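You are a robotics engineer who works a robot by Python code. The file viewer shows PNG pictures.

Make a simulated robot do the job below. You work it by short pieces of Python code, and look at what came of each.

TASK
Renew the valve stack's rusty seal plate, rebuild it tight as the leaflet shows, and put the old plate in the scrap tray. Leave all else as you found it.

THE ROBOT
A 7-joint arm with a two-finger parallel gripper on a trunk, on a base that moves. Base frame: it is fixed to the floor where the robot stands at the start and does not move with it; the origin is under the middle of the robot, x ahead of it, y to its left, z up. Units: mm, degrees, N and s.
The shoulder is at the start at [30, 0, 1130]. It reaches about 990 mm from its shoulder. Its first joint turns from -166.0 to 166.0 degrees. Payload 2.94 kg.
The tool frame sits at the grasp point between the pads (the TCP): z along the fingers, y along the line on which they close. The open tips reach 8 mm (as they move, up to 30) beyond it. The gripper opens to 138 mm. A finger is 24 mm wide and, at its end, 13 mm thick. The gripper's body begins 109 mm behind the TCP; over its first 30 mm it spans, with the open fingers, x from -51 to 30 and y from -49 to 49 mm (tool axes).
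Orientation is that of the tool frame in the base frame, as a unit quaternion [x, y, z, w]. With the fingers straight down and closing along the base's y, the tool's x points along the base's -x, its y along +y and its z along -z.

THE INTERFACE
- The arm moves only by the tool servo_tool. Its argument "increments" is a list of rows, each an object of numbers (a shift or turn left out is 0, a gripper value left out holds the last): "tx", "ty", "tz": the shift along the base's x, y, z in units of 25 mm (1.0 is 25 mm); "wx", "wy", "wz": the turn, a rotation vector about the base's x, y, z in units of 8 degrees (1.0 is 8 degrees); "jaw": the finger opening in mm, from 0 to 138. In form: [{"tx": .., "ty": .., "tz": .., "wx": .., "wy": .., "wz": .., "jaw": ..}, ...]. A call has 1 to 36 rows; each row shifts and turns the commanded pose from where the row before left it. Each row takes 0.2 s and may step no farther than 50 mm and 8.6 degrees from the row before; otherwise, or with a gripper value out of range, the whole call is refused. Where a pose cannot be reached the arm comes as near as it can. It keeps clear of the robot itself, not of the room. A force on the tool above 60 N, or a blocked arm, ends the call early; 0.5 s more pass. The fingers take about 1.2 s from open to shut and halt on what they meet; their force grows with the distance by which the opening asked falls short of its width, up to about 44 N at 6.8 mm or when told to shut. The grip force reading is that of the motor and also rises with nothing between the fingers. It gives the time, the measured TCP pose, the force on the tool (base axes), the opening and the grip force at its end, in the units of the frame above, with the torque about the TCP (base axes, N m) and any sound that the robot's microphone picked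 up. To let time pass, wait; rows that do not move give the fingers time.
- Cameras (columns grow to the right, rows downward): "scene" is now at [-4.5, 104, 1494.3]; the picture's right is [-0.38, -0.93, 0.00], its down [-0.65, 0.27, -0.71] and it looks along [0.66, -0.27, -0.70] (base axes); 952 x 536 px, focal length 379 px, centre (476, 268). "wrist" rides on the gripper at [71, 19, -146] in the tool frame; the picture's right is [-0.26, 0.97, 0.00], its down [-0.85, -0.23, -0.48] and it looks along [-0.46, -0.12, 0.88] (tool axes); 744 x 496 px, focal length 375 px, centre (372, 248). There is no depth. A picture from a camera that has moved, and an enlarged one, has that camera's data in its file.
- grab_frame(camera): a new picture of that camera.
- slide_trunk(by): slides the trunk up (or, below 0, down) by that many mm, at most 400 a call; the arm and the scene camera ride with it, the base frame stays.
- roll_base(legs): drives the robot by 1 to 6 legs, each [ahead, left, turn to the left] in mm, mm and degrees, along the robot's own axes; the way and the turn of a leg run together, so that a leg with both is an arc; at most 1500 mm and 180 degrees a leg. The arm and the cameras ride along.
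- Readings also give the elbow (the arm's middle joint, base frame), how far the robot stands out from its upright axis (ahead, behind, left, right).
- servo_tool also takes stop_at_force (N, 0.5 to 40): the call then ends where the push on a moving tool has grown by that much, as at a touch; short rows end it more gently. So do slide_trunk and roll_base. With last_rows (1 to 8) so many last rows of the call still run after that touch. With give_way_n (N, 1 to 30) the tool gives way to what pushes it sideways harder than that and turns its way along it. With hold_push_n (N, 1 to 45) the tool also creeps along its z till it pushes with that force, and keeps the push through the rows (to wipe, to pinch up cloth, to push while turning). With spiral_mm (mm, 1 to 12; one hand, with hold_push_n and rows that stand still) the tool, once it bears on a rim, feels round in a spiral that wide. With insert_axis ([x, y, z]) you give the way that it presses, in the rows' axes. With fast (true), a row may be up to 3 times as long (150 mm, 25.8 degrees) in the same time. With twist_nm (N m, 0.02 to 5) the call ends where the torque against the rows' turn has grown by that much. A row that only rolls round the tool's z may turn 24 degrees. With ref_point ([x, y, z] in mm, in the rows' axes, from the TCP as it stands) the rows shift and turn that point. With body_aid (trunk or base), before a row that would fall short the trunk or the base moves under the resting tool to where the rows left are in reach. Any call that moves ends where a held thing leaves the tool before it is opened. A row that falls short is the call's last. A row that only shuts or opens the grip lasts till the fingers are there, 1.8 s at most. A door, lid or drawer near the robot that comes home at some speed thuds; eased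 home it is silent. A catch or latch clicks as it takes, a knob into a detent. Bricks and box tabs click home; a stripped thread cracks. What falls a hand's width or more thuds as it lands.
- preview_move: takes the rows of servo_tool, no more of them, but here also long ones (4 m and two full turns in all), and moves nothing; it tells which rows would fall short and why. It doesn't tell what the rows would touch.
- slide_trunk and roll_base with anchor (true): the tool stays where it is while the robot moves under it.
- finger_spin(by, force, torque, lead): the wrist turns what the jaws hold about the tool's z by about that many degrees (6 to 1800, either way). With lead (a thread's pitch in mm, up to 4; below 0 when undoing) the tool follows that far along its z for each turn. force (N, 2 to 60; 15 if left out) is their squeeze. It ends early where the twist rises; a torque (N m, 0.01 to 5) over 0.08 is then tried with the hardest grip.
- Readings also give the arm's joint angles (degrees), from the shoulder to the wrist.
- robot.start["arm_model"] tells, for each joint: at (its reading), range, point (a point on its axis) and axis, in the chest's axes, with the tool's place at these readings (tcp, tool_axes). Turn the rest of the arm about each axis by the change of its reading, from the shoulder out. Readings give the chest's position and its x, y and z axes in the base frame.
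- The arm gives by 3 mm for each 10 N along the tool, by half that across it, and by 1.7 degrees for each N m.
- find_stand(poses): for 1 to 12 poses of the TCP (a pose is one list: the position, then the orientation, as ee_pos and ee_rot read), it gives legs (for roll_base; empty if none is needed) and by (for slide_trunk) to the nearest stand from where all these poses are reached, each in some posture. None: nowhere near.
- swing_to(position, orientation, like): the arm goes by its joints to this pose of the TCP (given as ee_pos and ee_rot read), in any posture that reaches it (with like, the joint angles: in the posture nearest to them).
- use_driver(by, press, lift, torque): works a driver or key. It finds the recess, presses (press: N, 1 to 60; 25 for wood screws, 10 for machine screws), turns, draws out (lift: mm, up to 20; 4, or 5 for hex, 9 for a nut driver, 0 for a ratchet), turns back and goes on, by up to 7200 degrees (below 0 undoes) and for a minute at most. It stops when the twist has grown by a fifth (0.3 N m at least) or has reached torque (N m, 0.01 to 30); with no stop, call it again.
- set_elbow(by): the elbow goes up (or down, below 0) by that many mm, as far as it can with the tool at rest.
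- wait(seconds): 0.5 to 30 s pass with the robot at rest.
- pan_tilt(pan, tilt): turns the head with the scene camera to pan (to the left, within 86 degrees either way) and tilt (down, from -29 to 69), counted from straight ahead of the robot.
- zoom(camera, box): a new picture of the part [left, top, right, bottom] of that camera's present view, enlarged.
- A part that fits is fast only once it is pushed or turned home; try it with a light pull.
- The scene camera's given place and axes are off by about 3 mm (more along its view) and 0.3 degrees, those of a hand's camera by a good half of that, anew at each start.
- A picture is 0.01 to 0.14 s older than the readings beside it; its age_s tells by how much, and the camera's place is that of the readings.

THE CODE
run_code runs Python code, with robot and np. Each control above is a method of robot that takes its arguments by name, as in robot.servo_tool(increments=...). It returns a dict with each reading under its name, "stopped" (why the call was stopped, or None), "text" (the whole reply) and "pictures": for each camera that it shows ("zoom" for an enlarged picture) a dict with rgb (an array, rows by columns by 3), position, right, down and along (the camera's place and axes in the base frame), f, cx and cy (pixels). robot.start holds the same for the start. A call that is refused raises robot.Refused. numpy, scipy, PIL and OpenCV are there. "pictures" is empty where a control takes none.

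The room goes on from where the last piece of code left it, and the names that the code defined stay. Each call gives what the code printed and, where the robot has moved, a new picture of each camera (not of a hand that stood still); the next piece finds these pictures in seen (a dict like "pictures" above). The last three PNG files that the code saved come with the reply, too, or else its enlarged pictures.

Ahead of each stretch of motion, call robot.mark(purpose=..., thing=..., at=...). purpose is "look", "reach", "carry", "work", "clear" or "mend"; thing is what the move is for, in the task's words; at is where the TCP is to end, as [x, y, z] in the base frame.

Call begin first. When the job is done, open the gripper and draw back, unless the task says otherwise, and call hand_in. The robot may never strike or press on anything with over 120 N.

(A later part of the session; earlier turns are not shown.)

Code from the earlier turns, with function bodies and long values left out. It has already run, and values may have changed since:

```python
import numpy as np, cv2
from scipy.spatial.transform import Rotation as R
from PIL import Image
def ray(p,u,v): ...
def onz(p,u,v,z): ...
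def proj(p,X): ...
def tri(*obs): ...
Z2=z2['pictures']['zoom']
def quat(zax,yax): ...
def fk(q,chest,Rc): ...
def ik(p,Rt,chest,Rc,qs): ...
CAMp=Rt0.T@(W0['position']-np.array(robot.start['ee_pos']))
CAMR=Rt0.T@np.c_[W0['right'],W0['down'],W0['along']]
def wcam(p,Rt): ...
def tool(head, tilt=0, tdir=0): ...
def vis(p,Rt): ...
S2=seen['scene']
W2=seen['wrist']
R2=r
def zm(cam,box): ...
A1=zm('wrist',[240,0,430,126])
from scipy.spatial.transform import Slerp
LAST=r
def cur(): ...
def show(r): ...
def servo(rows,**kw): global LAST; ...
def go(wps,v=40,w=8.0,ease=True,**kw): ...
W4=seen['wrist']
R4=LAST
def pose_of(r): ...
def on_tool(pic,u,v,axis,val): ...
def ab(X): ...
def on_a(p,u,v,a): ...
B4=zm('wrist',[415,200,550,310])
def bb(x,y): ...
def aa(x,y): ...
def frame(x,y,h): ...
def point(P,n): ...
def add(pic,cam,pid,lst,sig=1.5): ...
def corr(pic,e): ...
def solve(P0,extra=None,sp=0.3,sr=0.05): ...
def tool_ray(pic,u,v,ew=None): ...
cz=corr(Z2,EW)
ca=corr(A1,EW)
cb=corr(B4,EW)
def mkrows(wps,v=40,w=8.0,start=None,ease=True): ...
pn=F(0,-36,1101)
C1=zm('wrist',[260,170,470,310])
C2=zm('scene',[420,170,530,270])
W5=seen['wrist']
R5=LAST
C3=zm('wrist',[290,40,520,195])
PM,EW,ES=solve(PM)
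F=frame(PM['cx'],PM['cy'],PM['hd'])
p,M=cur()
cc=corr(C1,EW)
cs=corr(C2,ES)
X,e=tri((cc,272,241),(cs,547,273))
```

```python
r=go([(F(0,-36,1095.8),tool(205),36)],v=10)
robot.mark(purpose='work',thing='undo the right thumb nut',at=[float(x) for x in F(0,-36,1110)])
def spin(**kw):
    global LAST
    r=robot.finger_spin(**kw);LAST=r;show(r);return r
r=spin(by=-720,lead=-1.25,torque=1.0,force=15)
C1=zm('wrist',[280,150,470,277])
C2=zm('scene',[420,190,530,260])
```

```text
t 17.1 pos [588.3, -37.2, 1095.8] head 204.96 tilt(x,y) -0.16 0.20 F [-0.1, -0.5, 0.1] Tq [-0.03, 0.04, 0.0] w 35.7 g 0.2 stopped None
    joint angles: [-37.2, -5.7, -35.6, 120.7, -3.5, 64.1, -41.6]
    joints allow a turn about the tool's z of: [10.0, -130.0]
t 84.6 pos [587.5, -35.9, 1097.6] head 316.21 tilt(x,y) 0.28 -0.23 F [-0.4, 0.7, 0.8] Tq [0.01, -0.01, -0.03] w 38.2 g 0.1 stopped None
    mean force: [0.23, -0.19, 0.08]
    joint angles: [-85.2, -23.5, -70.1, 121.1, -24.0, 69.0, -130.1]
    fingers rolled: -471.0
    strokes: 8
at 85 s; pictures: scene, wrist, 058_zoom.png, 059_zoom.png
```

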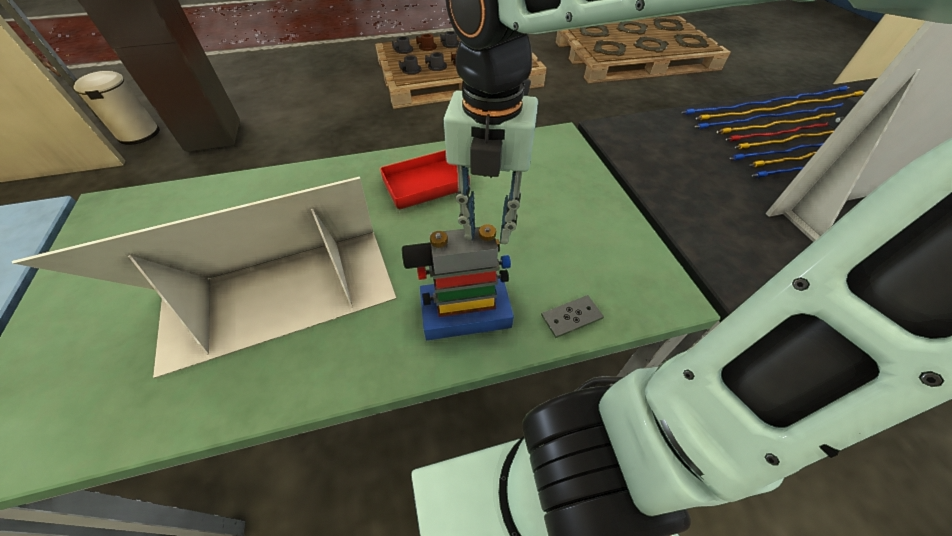

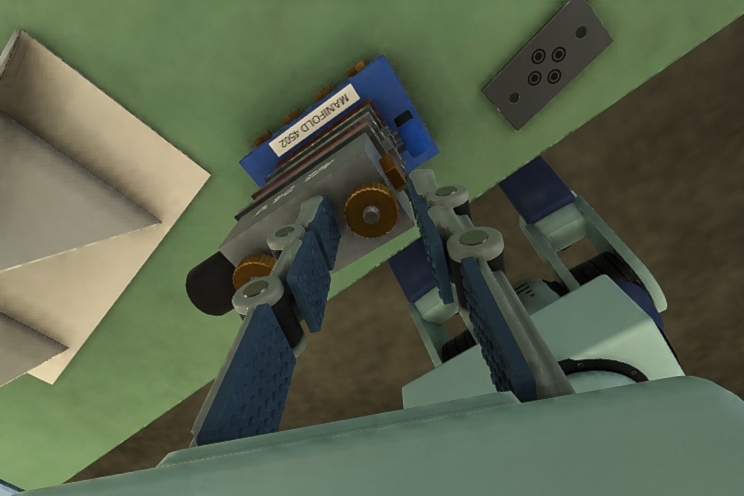

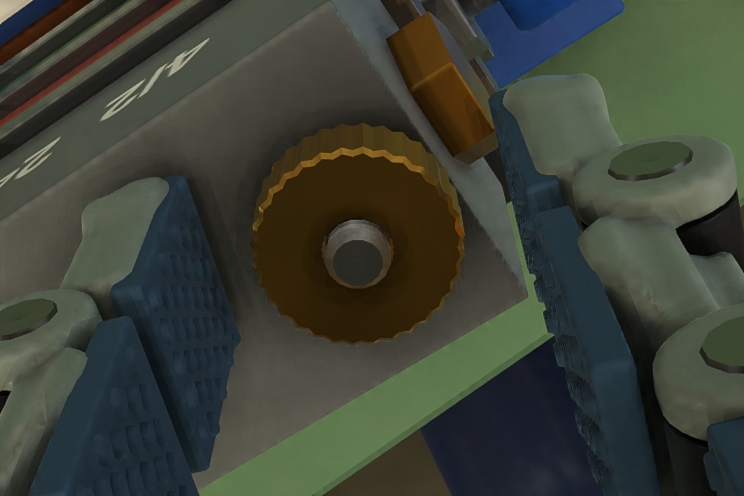

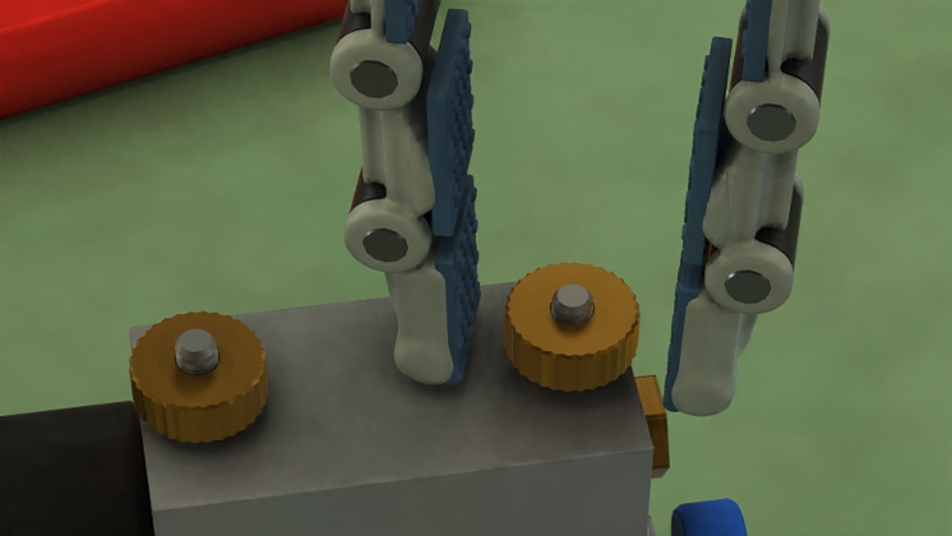

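```python
print(r['text'])
W6=seen['wrist'];R6=LAST;D1=C1;D2=C2
p,M=cur()
print('stud in tool from picture',on_tool(D1,357,264,2,p[2]-PM['zs']),'expected',M.T@(F(0,-36,PM['zs'])-p))
cs=corr(D2,ES)
def z_on_axis(pic,u,v,X):
    o,d=ray(pic,u,v);t=((X[:2]-o[:2])@d[:2])/(d[:2]@d[:2]);return o+d*t
print('studs by scene',z_on_axis(cs,573,296,F(0,-36,0)),z_on_axis(cs,196,344,F(0,36,0)))
print('nut tops',z_on_axis(cs,572,310,F(0,-36,0)),z_on_axis(cs,198,360,F(0,36,0)))
print('knurl front top/bottom',z_on_axis(cs,204,407,F(-13,36,0)),z_on_axis(cs,207,442,F(-13,36,0)))
```

```text
clock: 84.6
ee_pos: [587.5, -35.9, 1097.6]
ee_rot: [0.928, -0.373, 0.003, 0.001]
ft_force: [-0.4, 0.7, 0.8]
mean force: [0.23, -0.19, 0.08]
torque: [0.01, -0.01, -0.03]
width: 38.2
grip_force: 0.1
joint angles: [-85.2, -23.5, -70.1, 121.1, -24.0, 69.0, -130.1]
elbow: [250.2, -56.9, 1465.5]
trunk travel left (down, up): [-350.0, 104.0]
robot x, y, heading: [247.1, 89.5, -19.7]
stands out: [443.0, 283.0, 283.0, 283.0]
chest position: [247.0, 87.1, 1129.4]
chest axes: [[0.941, -0.3384, 0.0], [0.3384, 0.941, 0.0], [0.0, 0.0, 1.0]]
head pan, tilt: [-15.0, 52.1]
fingers rolled: -471.0
strokes: 8
stud in tool from picture [-0.4 -1.6 16.9] expected [ 2.1  1.8 17. ]
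studs by scene [ 587.7  -38.9 1081.1] [ 618.5   26.4 1080.2]
nut tops [ 587.7  -38.8 1077.2] [ 618.4   26.4 1075.8]
knurl front top/bottom [ 606.8   32.1 1076.8] [ 606.8   32.2 1066.9]
at 85 s; pictures: none, as the robot has not moved
```

```python
def pose_from_pic(pic):
    Mc=np.c_[pic['right'],pic['down'],pic['along']];U,_,V=np.linalg.svd(Mc);Mc=U@V
    U,_,V=np.linalg.svd(CAMR);Mt=Mc@(U@V).T
    return pic['position']-Mt@CAMp,Mt
for pic,rr in ((W2,R2),(W4,R4),(W5,R5),(W6,R6),(D1,R6)):
    a,b=pose_from_pic(pic);c,d=pose_of(rr)
    print(a,c,np.round(np.degrees(R.from_matrix(b@d.T).as_rotvec()),2).tolist(), 'fk',fk(np.array(rr['joint angles']),np.array(rr['chest position']),np.array(rr['chest axes']).T)[0])
g=robot.grab_frame(camera='wrist');print(g['text']);print(pose_from_pic(g['pictures']['wrist'])[0])
c6=corr(W6,EW)
for n,uv in [(('stud',-1),(371,217)),(('bt',1,-1),(383,56)),(('bt',1,1),(239,160)),(('nh',1),(514,98)),(('nh',-1),(581.5,32))]:
    print(n,proj(c6,point(PM,n)),uv)
```

```text
[ 668.7  -20.6 1192.7] [ 668.1  -20.5 1193.1] [0.02, 0.13, 0.01] fk [ 666.6  -19.8 1194.5]
[ 688.3  -46.9 1157.3] [ 689.1  -45.6 1159.6] [-0.05, -0.03, -0.13] fk [ 689.1  -45.8 1158.3]
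[ 586.7  -38.8 1099.9] [ 588.4  -38.4 1101.3] [-0.12, -0.1, 0.01] fk [ 588.2  -38.4 1100.2]
[ 586.7  -39.8 1096.2] [ 587.5  -35.9 1097.6] [-0.17, 0.13, -0.08] fk [ 587.4  -37.7 1096.4]
[ 586.7  -39.8 1096.2] [ 587.5  -35.9 1097.6] [-0.17, 0.13, -0.08] fk [ 587.4  -37.7 1096.4]
taken
[ 586.7  -39.8 1096.2]
('stud', -1) [371.2 218. ] (371, 217)
('bt', 1, -1) [383.   56.8] (383, 56)
('bt', 1, 1) [238.6 163.8] (239, 160)
('nh', 1) [513.  100.3] (514, 98)
('nh', -1) [579.3  35. ] (581.5, 32)
at 85 s; pictures: none, as the robot has not moved
```

```python
D3=zm('wrist',[225,40,450,190])
D4=zm('wrist',[445,0,645,135])
print(S2['position'],seen['scene']['position'],np.round(S2['along'],4).tolist(),np.round(seen['scene']['along'],4).tolist())
def overlay(pic,e,names,fn):
    c=corr(pic,e);im=np.ascontiguousarray(pic['rgb']).copy()
    im=cv2.resize(im,None,fx=2,fy=2,interpolation=cv2.INTER_CUBIC)
    for n in names:
        X=point(PM,n) if isinstance(n,tuple) else n
        u,v=proj(c,X);cv2.drawMarker(im,(int(round(2*u+.5)),int(round(2*v+.5))),(255,0,255),cv2.MARKER_CROSS,14,1)
    Image.fromarray(im).save(fn)
pm=[(1,1),(1,-1),(-1,1),(-1,-1)]
ALL=[('stud',1),('stud',-1)]+[(k,*x) for k in('vt','bt','nc') for x in pm]+[('pt',i,*x) for i in range(4) for x in pm]+[('nh',1),('nh',-1),('np',0,1),('np',0,-1),('np',1,0),('np',-1,0)]
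overlay(D3,EW,ALL,'a.png');overlay(D4,EW,ALL,'b.png')
```

```text
[ 281.2  199.2 1484.1] [ 279.1  199.1 1484.3] [0.5038, -0.3507, -0.7894] [0.5051, -0.3508, -0.7886]
at 85 s; pictures: a.png, b.png
```

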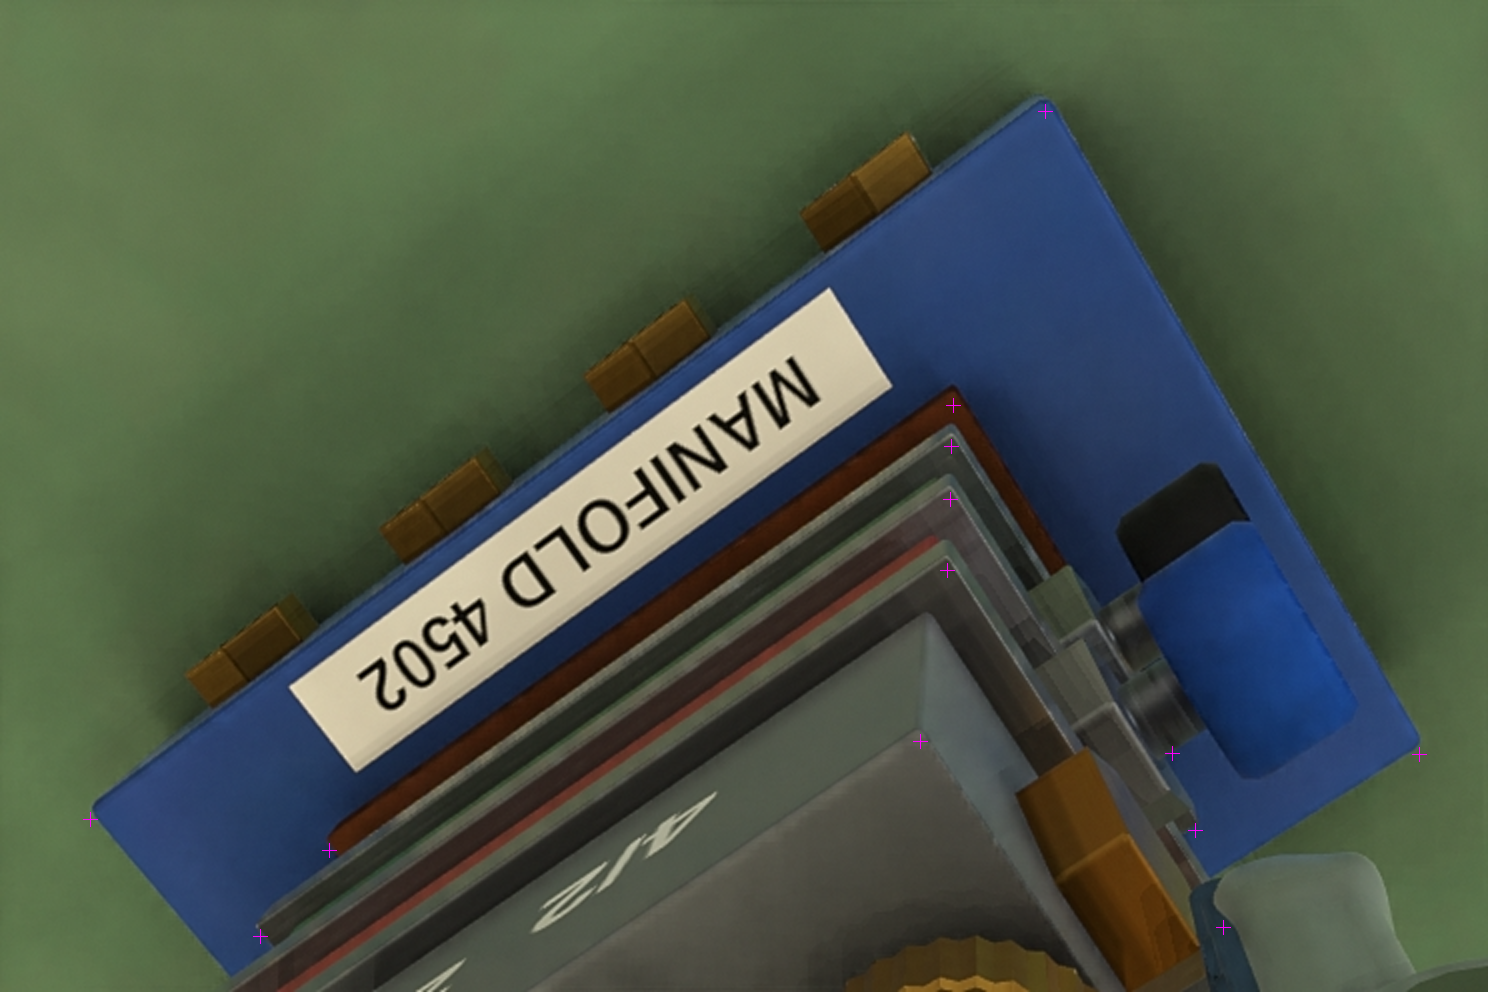

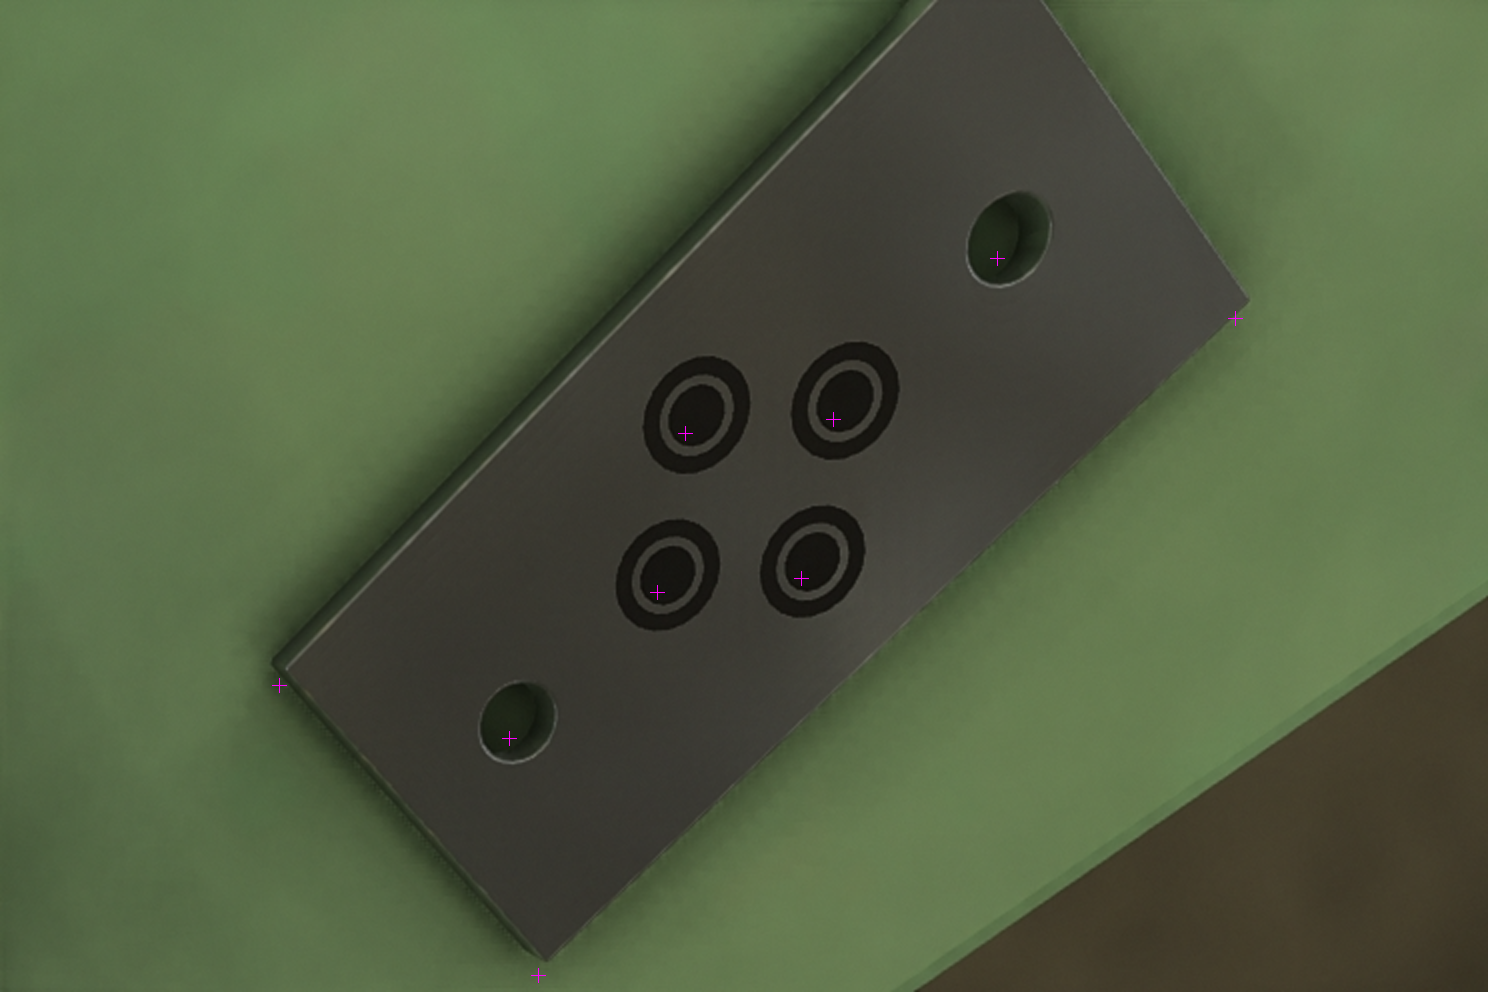

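```python
add(D1,'w',6,[(('stud',-1),(357,264)),(('vt',-1,-1),(527,297))])
h=lambda x,y:((x-.5)/2,(y-.5)/2)
add(D3,'w',6,[(('bt',1,-1),h(1046,98)),(('bt',1,1),h(89,808)),(('bt',-1,-1),h(1423,744)),(('vt',1,-1),h(921,730)),(('vb',1,-1),h(929,613)),(('pt',3,1,-1),h(948,556)),(('pt',2,1,-1),h(951,486)),(('pt',1,1,-1),h(953,434))])
add(D4,'w',6,[(('nh',1),h(518,722)),(('nh',-1),h(1009,239)),(('np',0,1),h(668,575)),(('np',0,-1),h(845,400)),(('np',1,0),h(696,414)),(('np',-1,0),h(812,561)),(('nc',1,1),h(286,668)),(('nc',-1,1),h(547,961)),(('nc',-1,-1),h(1250,300))])
add(C3,'w',5,[(('bt',-1,-1),(234,42)),(('bt',-1,1),(680,395)),(('bt',1,-1),(46,350)),(('vt',-1,-1),(298,350)),(('vb',-1,-1),(291,293)),(('pt',3,-1,-1),(285,262))],2)
PM,EW,ES=solve(PM,sp=1.0,sr=0.15)
r=spin(by=-1800,lead=-1.25,force=15)
C2=zm('scene',[420,190,530,260])
```

```text
{'cx': (603.15, 0.58), 'cy': (-6.07, 0.56), 'hd': (64.72, 0.16), 'hs': (36.1, 0.18), 'zs': (1081.3, 2.33), 'hv': (47.93, 0.22), 'wv': (23.8, 0.13), 'zv': (1062.47, 2.36), 'hb': (79.82, 0.39), 'wb': (47.82, 0.26), 'zb': (897.98, 2.86), 'hp': (51.96, 0.23), 'wp': (26.76, 0.15), 't': (7.29, 0.56), 'z0': (906.11, 2.89), 'z1': (944.02, 2.73), 'z2': (982.15, 2.6), 'z3': (1020.58, 2.47), 'nx': (479.96, 0.92), 'ny': (-166.44, 0.94), 'nh': (78.74, 0.17), 'zn': (865.9, 2.9), 'pa': (12.07, 0.16), 'pb': (13.06, 0.14)}
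ew [-0.78, 1.46, 1.59, -0.08, 0.03, -0.02] [0.59, 1.14, 1.97, 0.09, 0.09, 0.13] es [0.8, -0.63, 2.26, 0.09, 0.17, -0.08]
0 [0.5, -0.14, -0.71, 0.12, -0.0, 0.02]
2 [-0.57, -0.16, 0.32, 0.03, 0.04, 0.01]
4 [-0.07, 0.14, -0.73, 0.02, -0.0, -0.08]
5 [-0.26, 0.57, 0.41, -0.08, 0.06, 0.07]
6 [0.13, 0.07, 0.97, -0.15, -0.08, -0.04]
10 [0.15, 0.15, 0.43, 0.01, 0.05, -0.04]
12 [-0.05, -0.19, -0.34, 0.0, -0.01, 0.02]
15 [-0.01, -0.04, -0.01, 0.01, 0.0, 0.0]
rms 0.4733401736381547
  out 2 ('stud', -1) [-3.5  0.4]
  out 4 ('pt', 0, 1, 1) [0.4 4.9]
  out 5 ('pt', 3, -1, -1) [-2.2  4.2]
t 154.6 pos [587.4, -37.7, 1099.5] head 15.63 tilt(x,y) 0.49 -0.16 F [0.4, 0.7, -0.3] Tq [-0.02, 0.0, 0.01] w 39.2 g 0.1 stopped None
    mean force: [0.06, 0.01, -0.09]
    joint angles: [-96.9, -41.7, -68.4, 121.0, -39.3, 79.5, -172.5]
    fingers rolled: -960.0
    strokes: 6
at 155 s; pictures: scene, wrist, 065_zoom.png
```

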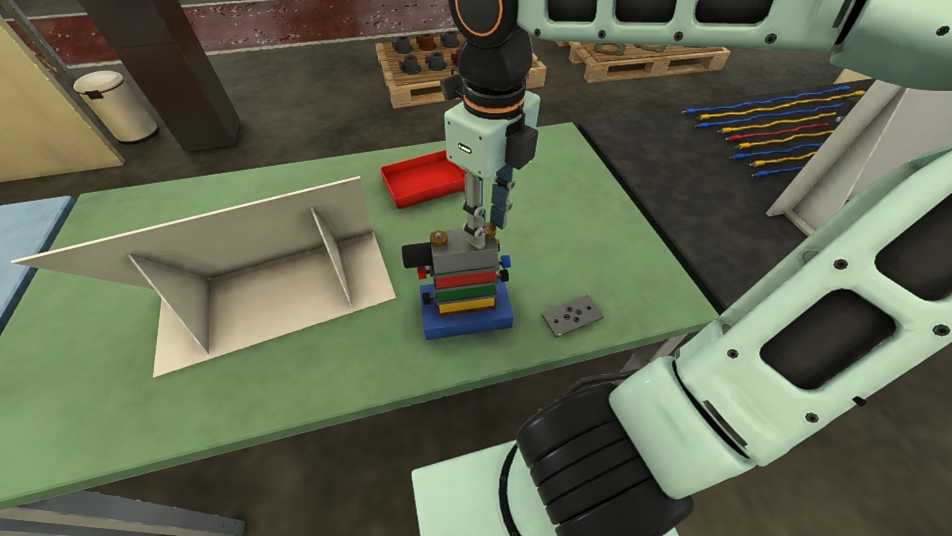

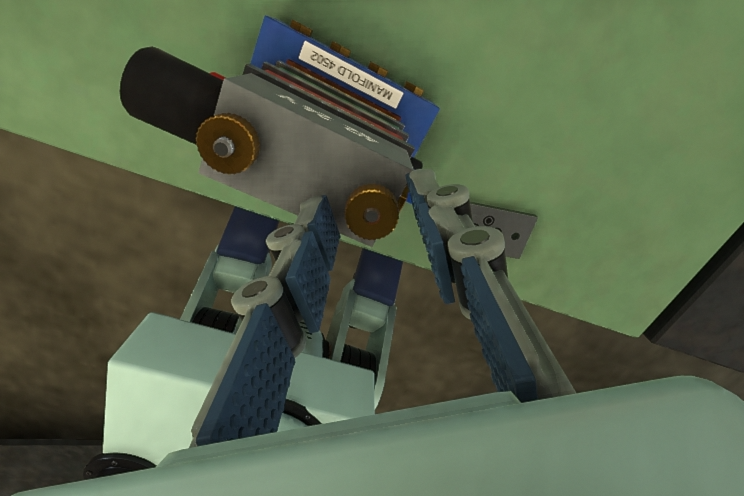

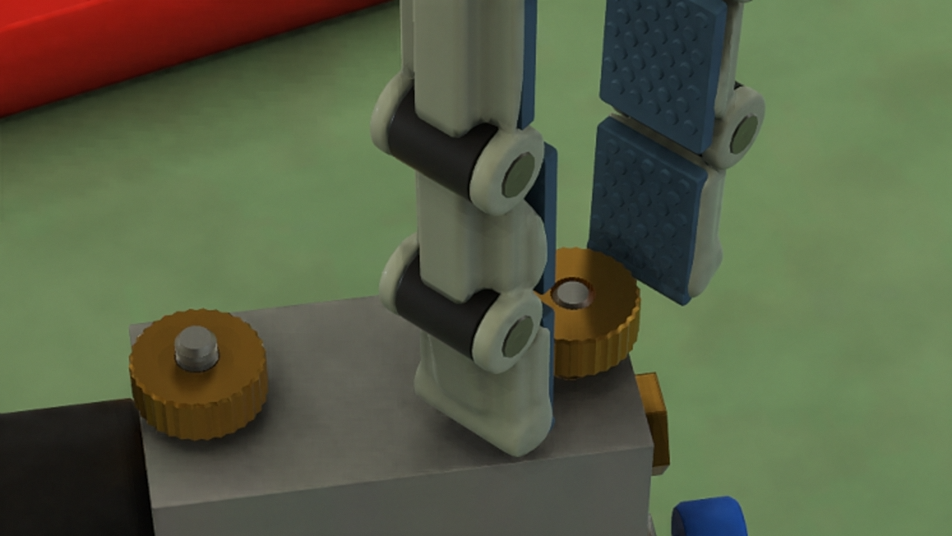

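```python
for i in range(2):
    r=spin(by=-1800,lead=-1.25,force=15)
    if r['stopped'] or r['width']<30: break
print(r['elbow'])
C2=zm('scene',[420,190,530,260])
C1=zm('wrist',[280,150,470,277])
```

```text
t 171.3 pos [588.3, -37.3, 1104.2] head 15.63 tilt(x,y) 0.63 -0.38 F [-0.3, -0.4, 0.1] Tq [0.0, -0.02, 0.01] w 25.7 g 44.1 stopped it has come off its thread and is still held
    joint angles: [-99.8, -46.5, -66.7, 120.5, -42.7, 83.7, -168.4]
    fingers rolled: -180.0
    strokes: 2
    stopped: it has come off its thread and is still held
[263.2, -177.9, 1389.5]
at 171 s; pictures: scene, wrist, 068_zoom.png, 069_zoom.png
```

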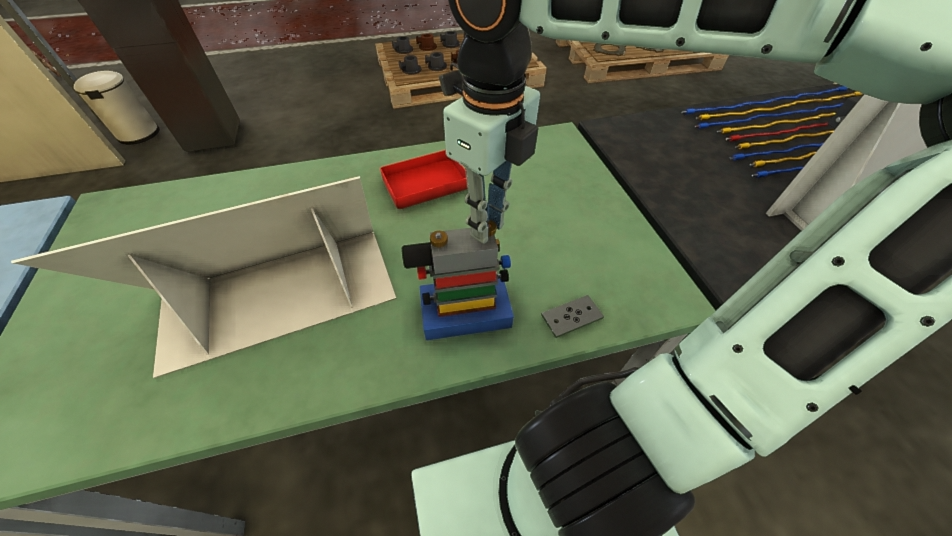

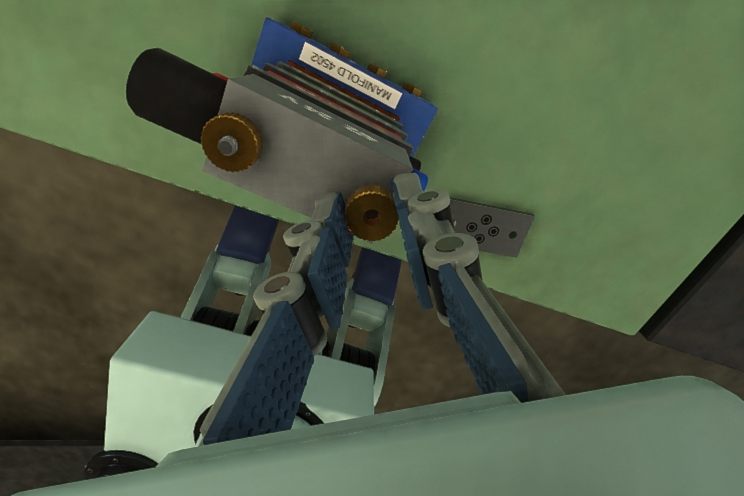

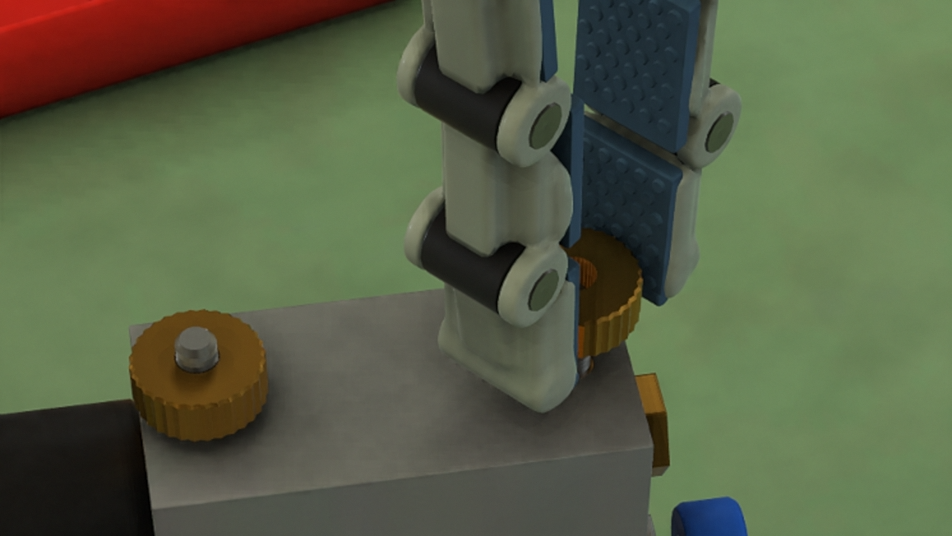

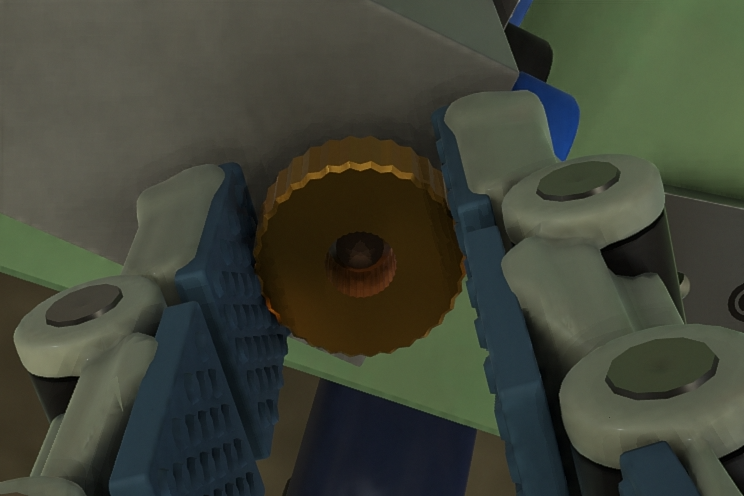

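```python
E1=C1
F=frame(PM['cx'],PM['cy'],PM['hd']);HD=PM['hd']
C0=np.array([PM['cx'],PM['cy'],0]);l_=np.array([np.cos(np.radians(HD)),np.sin(np.radians(HD)),0]);s_=np.array([l_[1],-l_[0],0])
for zz in (18,20,22):
    a=on_tool(E1,255,259,2,zz);b=on_tool(E1,467,259,2,zz);c=on_tool(E1,361,163,2,zz);d=on_tool(E1,361,356,2,zz)
    print(zz,np.linalg.norm(a-b),np.linalg.norm(c-d),on_tool(E1,363,263,2,zz),(c+d)/2)
def measure():
    pic=robot.grab_frame(camera='wrist')['pictures']['wrist']
    p1,M1=pose_from_pic(pic);p2,M2=pose_of(LAST)
    rv=R.from_matrix(M2@M1.T).as_rotvec()
    return p1+0.25*(p2-p1),R.from_rotvec(0.3*rv).as_matrix()@M1
EST=measure()
def cur(): return EST[0].copy(),EST[1].copy()
def fmt(p,M):
    return 'ab %s head %.2f tilt(s,l) %.2f %.2f'%(ab(p),np.degrees(np.arctan2(M[1,0],M[0,0]))%360,np.degrees(M[:,2]@s_),np.degrees(M[:,2]@l_))
def show(r):
    Fv=np.array(r.get('mean force',r['ft_force']));Tq=np.array(r['torque'])
    print('t',r['clock'],fmt(*EST),'F(s,l,z)',np.array([Fv@s_,Fv@l_,Fv[2]]),'Tq %.2f %.2f %.2f'%(Tq@s_,Tq@l_,Tq[2]),'w',r['width'],'g',r['grip_force'],'stopped',r['stopped'])
    for l in r['text'].split('\n'):
        if not l.startswith(('clock','ee_','ft_force','mean force','torque:','width','grip_force','elbow','trunk travel','robot x','stands out','chest','head pan','at ','joints allow','stopped:')): print('   ',l)
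def servo(rows,**kw):
    global LAST,EST
    p,M=cur()
    for x in rows:
        p=p+25*np.array([x.get(k,0) for k in('tx','ty','tz')]);M=R.from_rotvec(np.radians(8*np.array([x.get(k,0) for k in('wx','wy','wz')]))).as_matrix()@M
    r=robot.servo_tool(increments=rows,**kw);LAST=r
    pm_,Mm=measure()
    rv=R.from_matrix(Mm@M.T).as_rotvec()
    plain=not r['stopped'] and not any(k in kw for k in('give_way_n','hold_push_n','spiral_mm')) and np.linalg.norm(pm_-p)<3.5
    if plain:
        print('   meas-pred',np.array([(pm_-p)@s_,(pm_-p)@l_,(pm_-p)[2]]),np.round(np.degrees([rv@s_,rv@l_,rv[2]]),2).tolist())
        EST=(p+0.5*(pm_-p),R.from_rotvec(0.5*rv).as_matrix()@M)
    else: EST=(pm_,Mm)
    show(r);return r
def spin(**kw):
    global LAST,EST
    r=robot.finger_spin(**kw);LAST=r;EST=measure();show(r);return r
def mark(purpose,thing,at): robot.mark(purpose=purpose,thing=thing,at=[round(float(x),1) for x in at])
def down(dist,f=4,step=2.0,**kw):
    n=int(np.ceil(dist/step))
    return servo([dict(tz=-dist/n/25)]*n,stop_at_force=f,**kw)
print(fmt(*EST))
p,M=cur()
NR=(125,-40)
mark('carry','right thumb nut, to the table',F(*NR,891))
r=go([(p+[0,0,24],None,None,15),(F(95,-40,1115),tool(350),None),(F(*NR,1030),tool(330),None),(F(*NR,902),tool(300),None)])
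```

```text
18 25.80239317906717 25.607613478232548 [-1.1 -0.9 18. ] [-1.  -1.1 18. ]
20 26.117454704372378 25.920296635406658 [-1.9 -1.1 20. ] [-1.8 -1.4 20. ]
22 26.43251622967759 26.232979792580768 [-2.8 -1.4 22. ] [-2.7 -1.6 22. ]
ab [   0.4  -35.4 1102.9] head 15.65 tilt(s,l) 0.87 0.10
   meas-pred [-2.8 -0.   0.5] [-0.16, 0.18, 0.37]
t 174.3 ab [123.6 -40.  902.3] head 300.19 tilt(s,l) -0.09 -0.08 F(s,l,z) [0.4 0.3 0.1] Tq -0.08 -0.02 -0.01 w 25.7 g 44.0 stopped None
    joint angles: [-128.7, -53.0, -112.4, 111.0, -58.5, 60.2, -96.6]
at 174 s; pictures: scene, wrist
```

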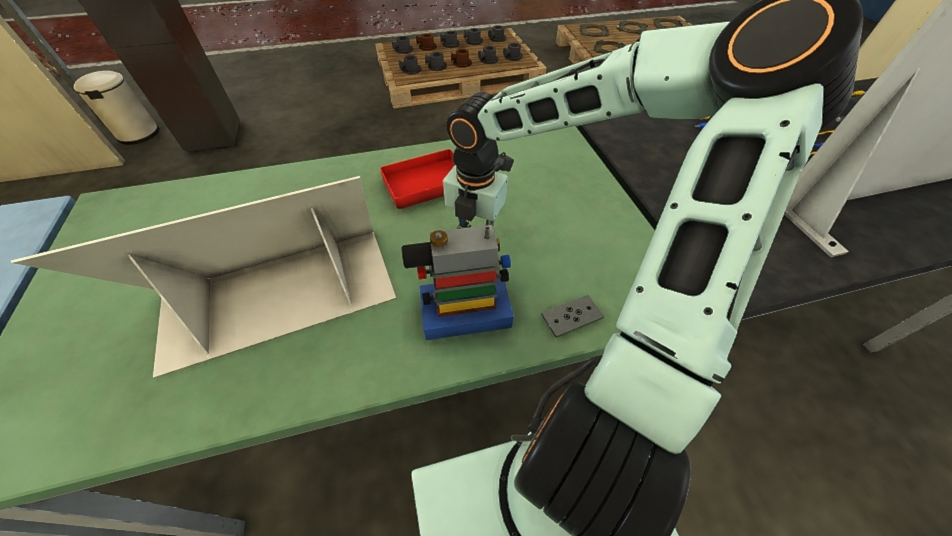

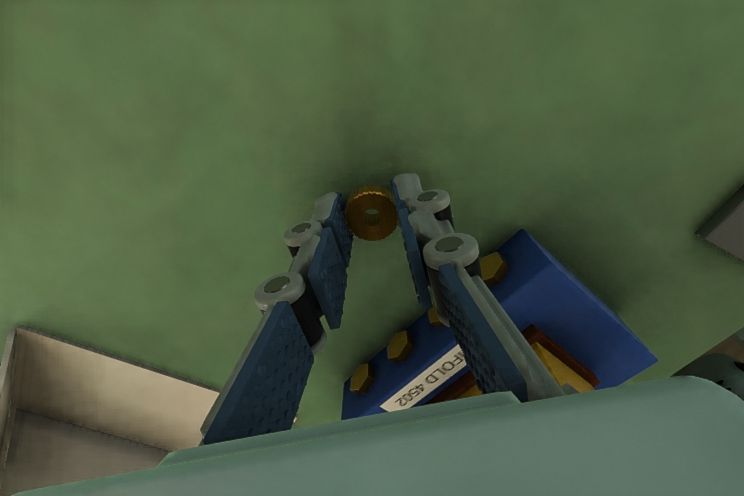

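```python
r=down(18,f=3)
NRp=cur()
```

```text
t 176.6 ab [124.  -41.1 890.4] head 300.28 tilt(s,l) -0.02 -0.15 F(s,l,z) [-0.7 -0.4  0.7] Tq 0.04 -0.01 0.01 w 25.7 g 44.0 stopped stopped in row 9: the force on the tool changed by as much as was asked; the commanded pose now lies on the row's line, as far along as the tool got
    joint angles: [-129.4, -54.3, -113.7, 111.0, -60.1, 59.2, -96.1]
    stopped in row 9: the force on the tool changed by as much as was asked; the commanded pose now lies on the row's line, as far along as the tool got
at 177 s; pictures: scene, wrist
```

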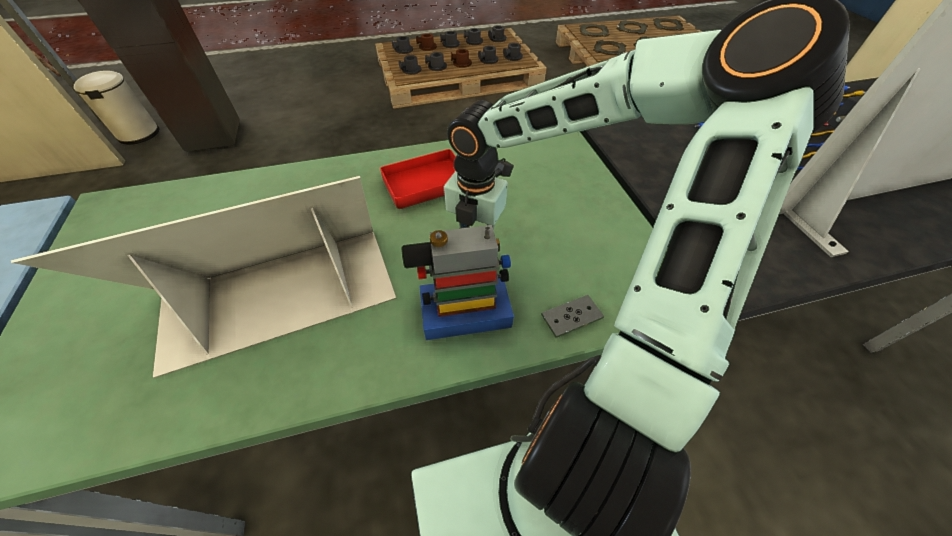

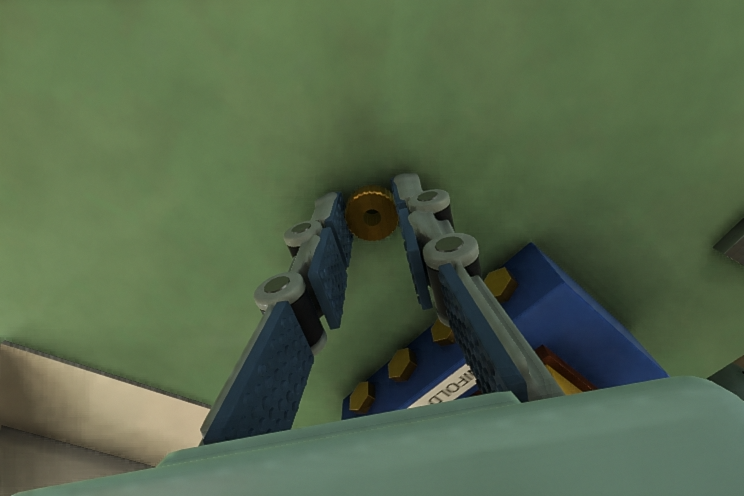

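```python
mark('clear','right thumb nut',F(*NR,930))
servo([dict(jaw=40)])
mark('reach','left thumb nut of the valve stack',F(0,36,1095))
p,M=cur()
r=go([(p+[0,0,40],None,40,25),(F(115,-20,1070),tool(270),40),(F(70,15,1130),tool(250),40),(F(0,36,1128),tool(232),40),(F(0,36,1095.2),tool(230),40,15)])
C1=zm('wrist',[280,150,470,277])
p,M=cur()
```

```text
meas-pred [-0.  0.  0.] [0.0, 0.01, 0.0]
t 177.2 ab [123.9 -41.1 890.4] head 300.28 tilt(s,l) -0.02 -0.14 F(s,l,z) [ 0.  -0.3 -0. ] Tq -0.00 -0.04 0.01 w 40.1 g 0.1 stopped None
    joint angles: [-129.4, -54.3, -113.7, 111.0, -60.1, 59.2, -96.1]
   meas-pred [0.1 0.2 0.1] [-0.12, 0.05, 0.1]
t 180.4 ab [   0.1   36.1 1095.3] head 230.05 tilt(s,l) -0.02 -0.06 F(s,l,z) [ 0.4 -0.4 -0.4] Tq -0.01 -0.03 -0.03 w 40.1 g 0.1 stopped None
    joint angles: [-95.1, -13.5, -74.8, 118.4, -14.2, 65.9, -43.4]
at 180 s; pictures: scene, wrist, 082_zoom.png
```

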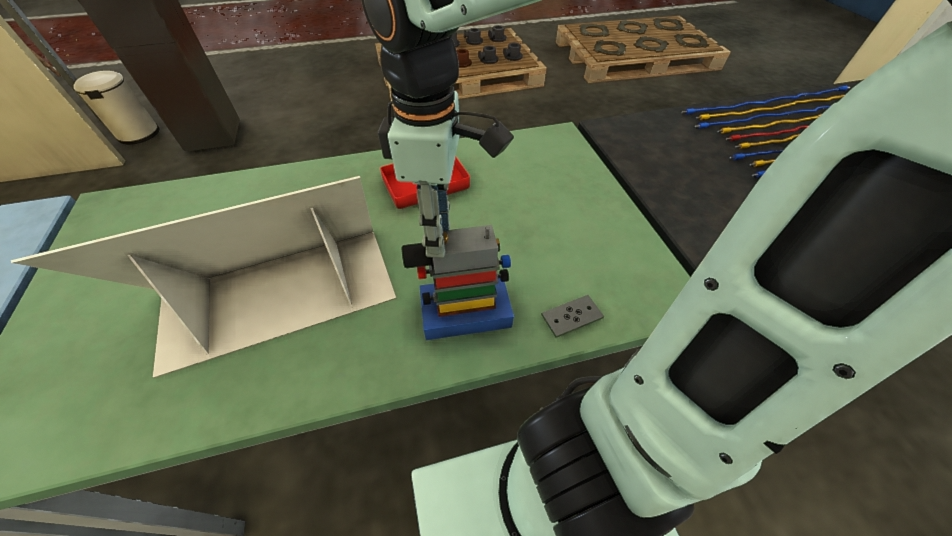

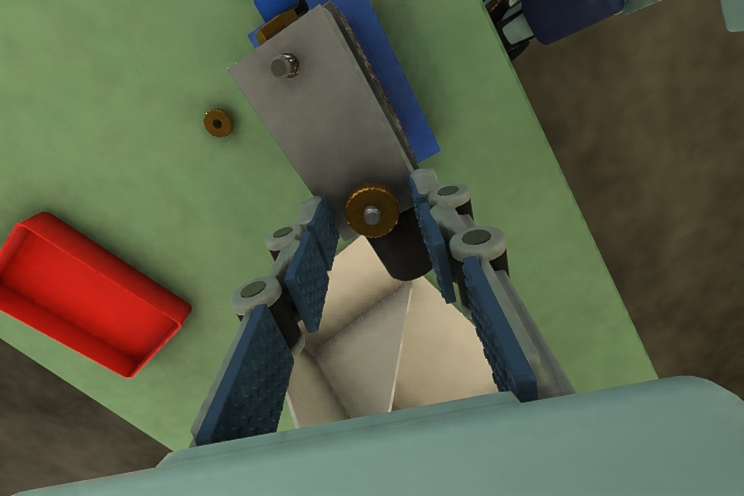

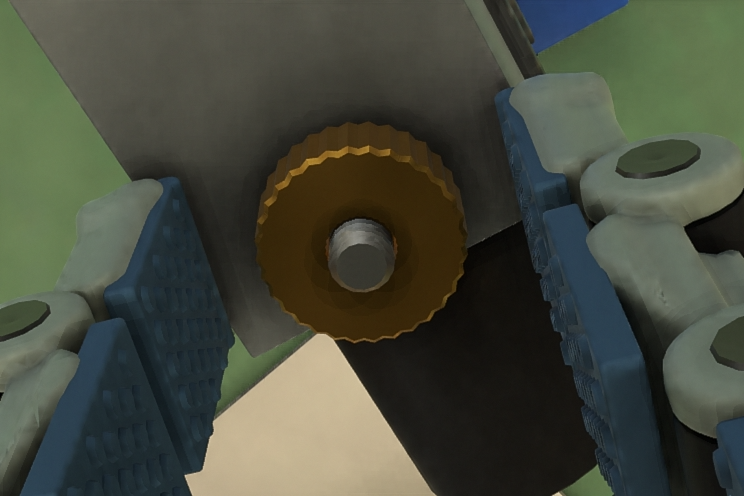

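```python
G1=C1;G2=zm('wrist',[185,0,395,140])
print(on_tool(G1,362,266,2,p[2]-PM['zs']),on_tool(G1,362,243,2,p[2]-1076))
mark('work','undo the left thumb nut',F(0,36,1104))
r=spin(by=-1800,lead=-1.25,torque=1.0,force=15)
for i in range(3):
    if r['stopped'] or r['width']<30: break
    r=spin(by=-1800,lead=-1.25,force=15)
C2=zm('scene',[385,190,495,260])
```

```text
[ 0.3 -0.7 14. ] [ 1.  -0.5 19.3]
t 254.5 ab [   0.9   36.1 1099. ] head 29.67 tilt(s,l) 0.09 0.38 F(s,l,z) [ 0.  -0.   0.3] Tq 0.00 0.00 0.04 w 37.8 g 0.1 stopped None
    joint angles: [-113.5, -44.9, -70.4, 118.1, -42.0, 82.5, -172.8]
    fingers rolled: -1060.0
    strokes: 7
t 297.6 ab [  -0.3   35.8 1105.4] head 29.73 tilt(s,l) -0.21 -0.07 F(s,l,z) [ 0.4 -0.1 -0.2] Tq 0.01 0.00 0.02 w 24.2 g 44.1 stopped it has come off its thread and is still held
    joint angles: [-116.8, -50.3, -68.1, 117.1, -45.5, 88.0, -168.5]
    fingers rolled: -540.0
    strokes: 4
at 298 s; pictures: scene, wrist, 084_zoom.png, 089_zoom.png
```

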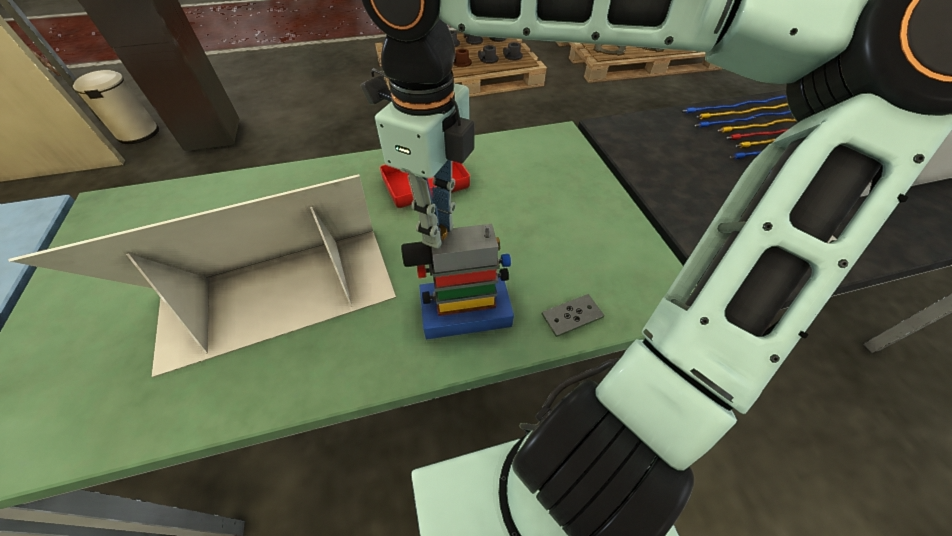

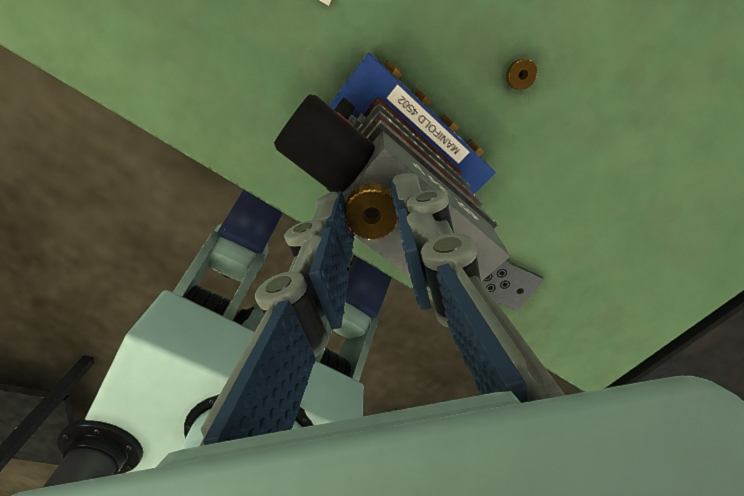

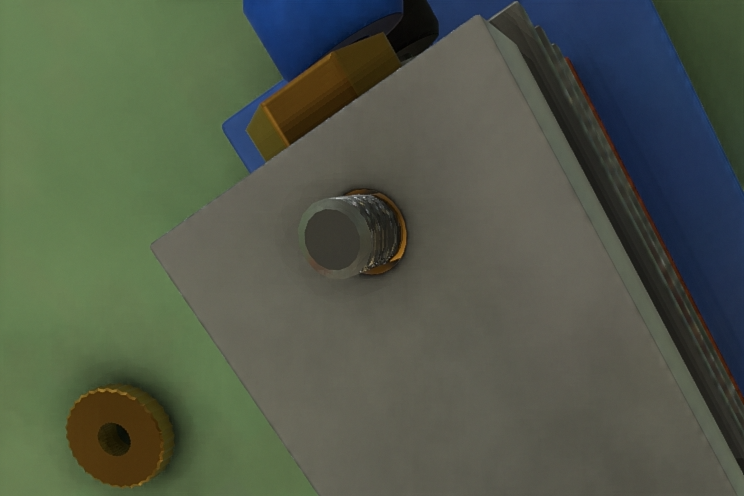

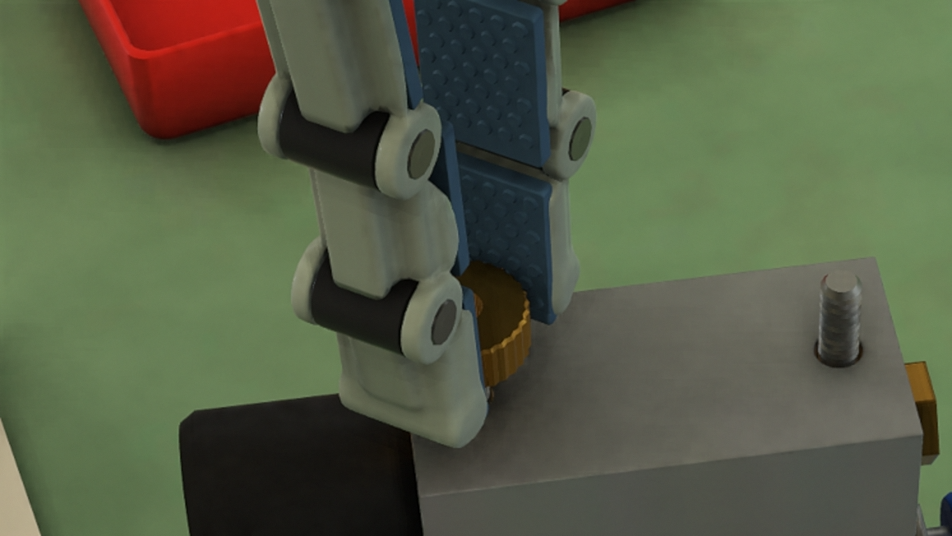

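```python
p,M=cur()
NL=(125,25)
mark('carry','left thumb nut, to the table',F(*NL,890))
r=go([(p+[0,0,22],None,None,15),(F(90,28,1118),tool(358),None),(F(*NL,1040),tool(335),None),(F(*NL,898),tool(300),None)])
r=down(14,f=3)
NLp=cur()
```

```text
meas-pred [-0.2  1.5 -1.4] [-0.21, 0.04, 0.24]
t 300.8 ab [124.9  25.7 897.3] head 300.12 tilt(s,l) -0.02 -0.11 F(s,l,z) [-0.5 -0.5 -0.2] Tq -0.03 -0.04 -0.01 w 24.2 g 44.0 stopped None
    joint angles: [-138.4, -53.6, -113.8, 109.0, -58.3, 60.2, -89.3]
t 302.6 ab [126.3  24.8 888.2] head 300.36 tilt(s,l) 0.01 -0.19 F(s,l,z) [-0.3 -0.8  0.7] Tq -0.00 -0.02 -0.03 w 24.2 g 43.6 stopped stopped in row 6: the force on the tool changed by as much as was asked; the commanded pose now lies on the row's line, as far along as the tool got
    joint angles: [-138.6, -54.4, -114.6, 109.0, -59.3, 59.6, -89.1]
    stopped in row 6: the force on the tool changed by as much as was asked; the commanded pose now lies on the row's line, as far along as the tool got
at 303 s; pictures: scene, wrist
```

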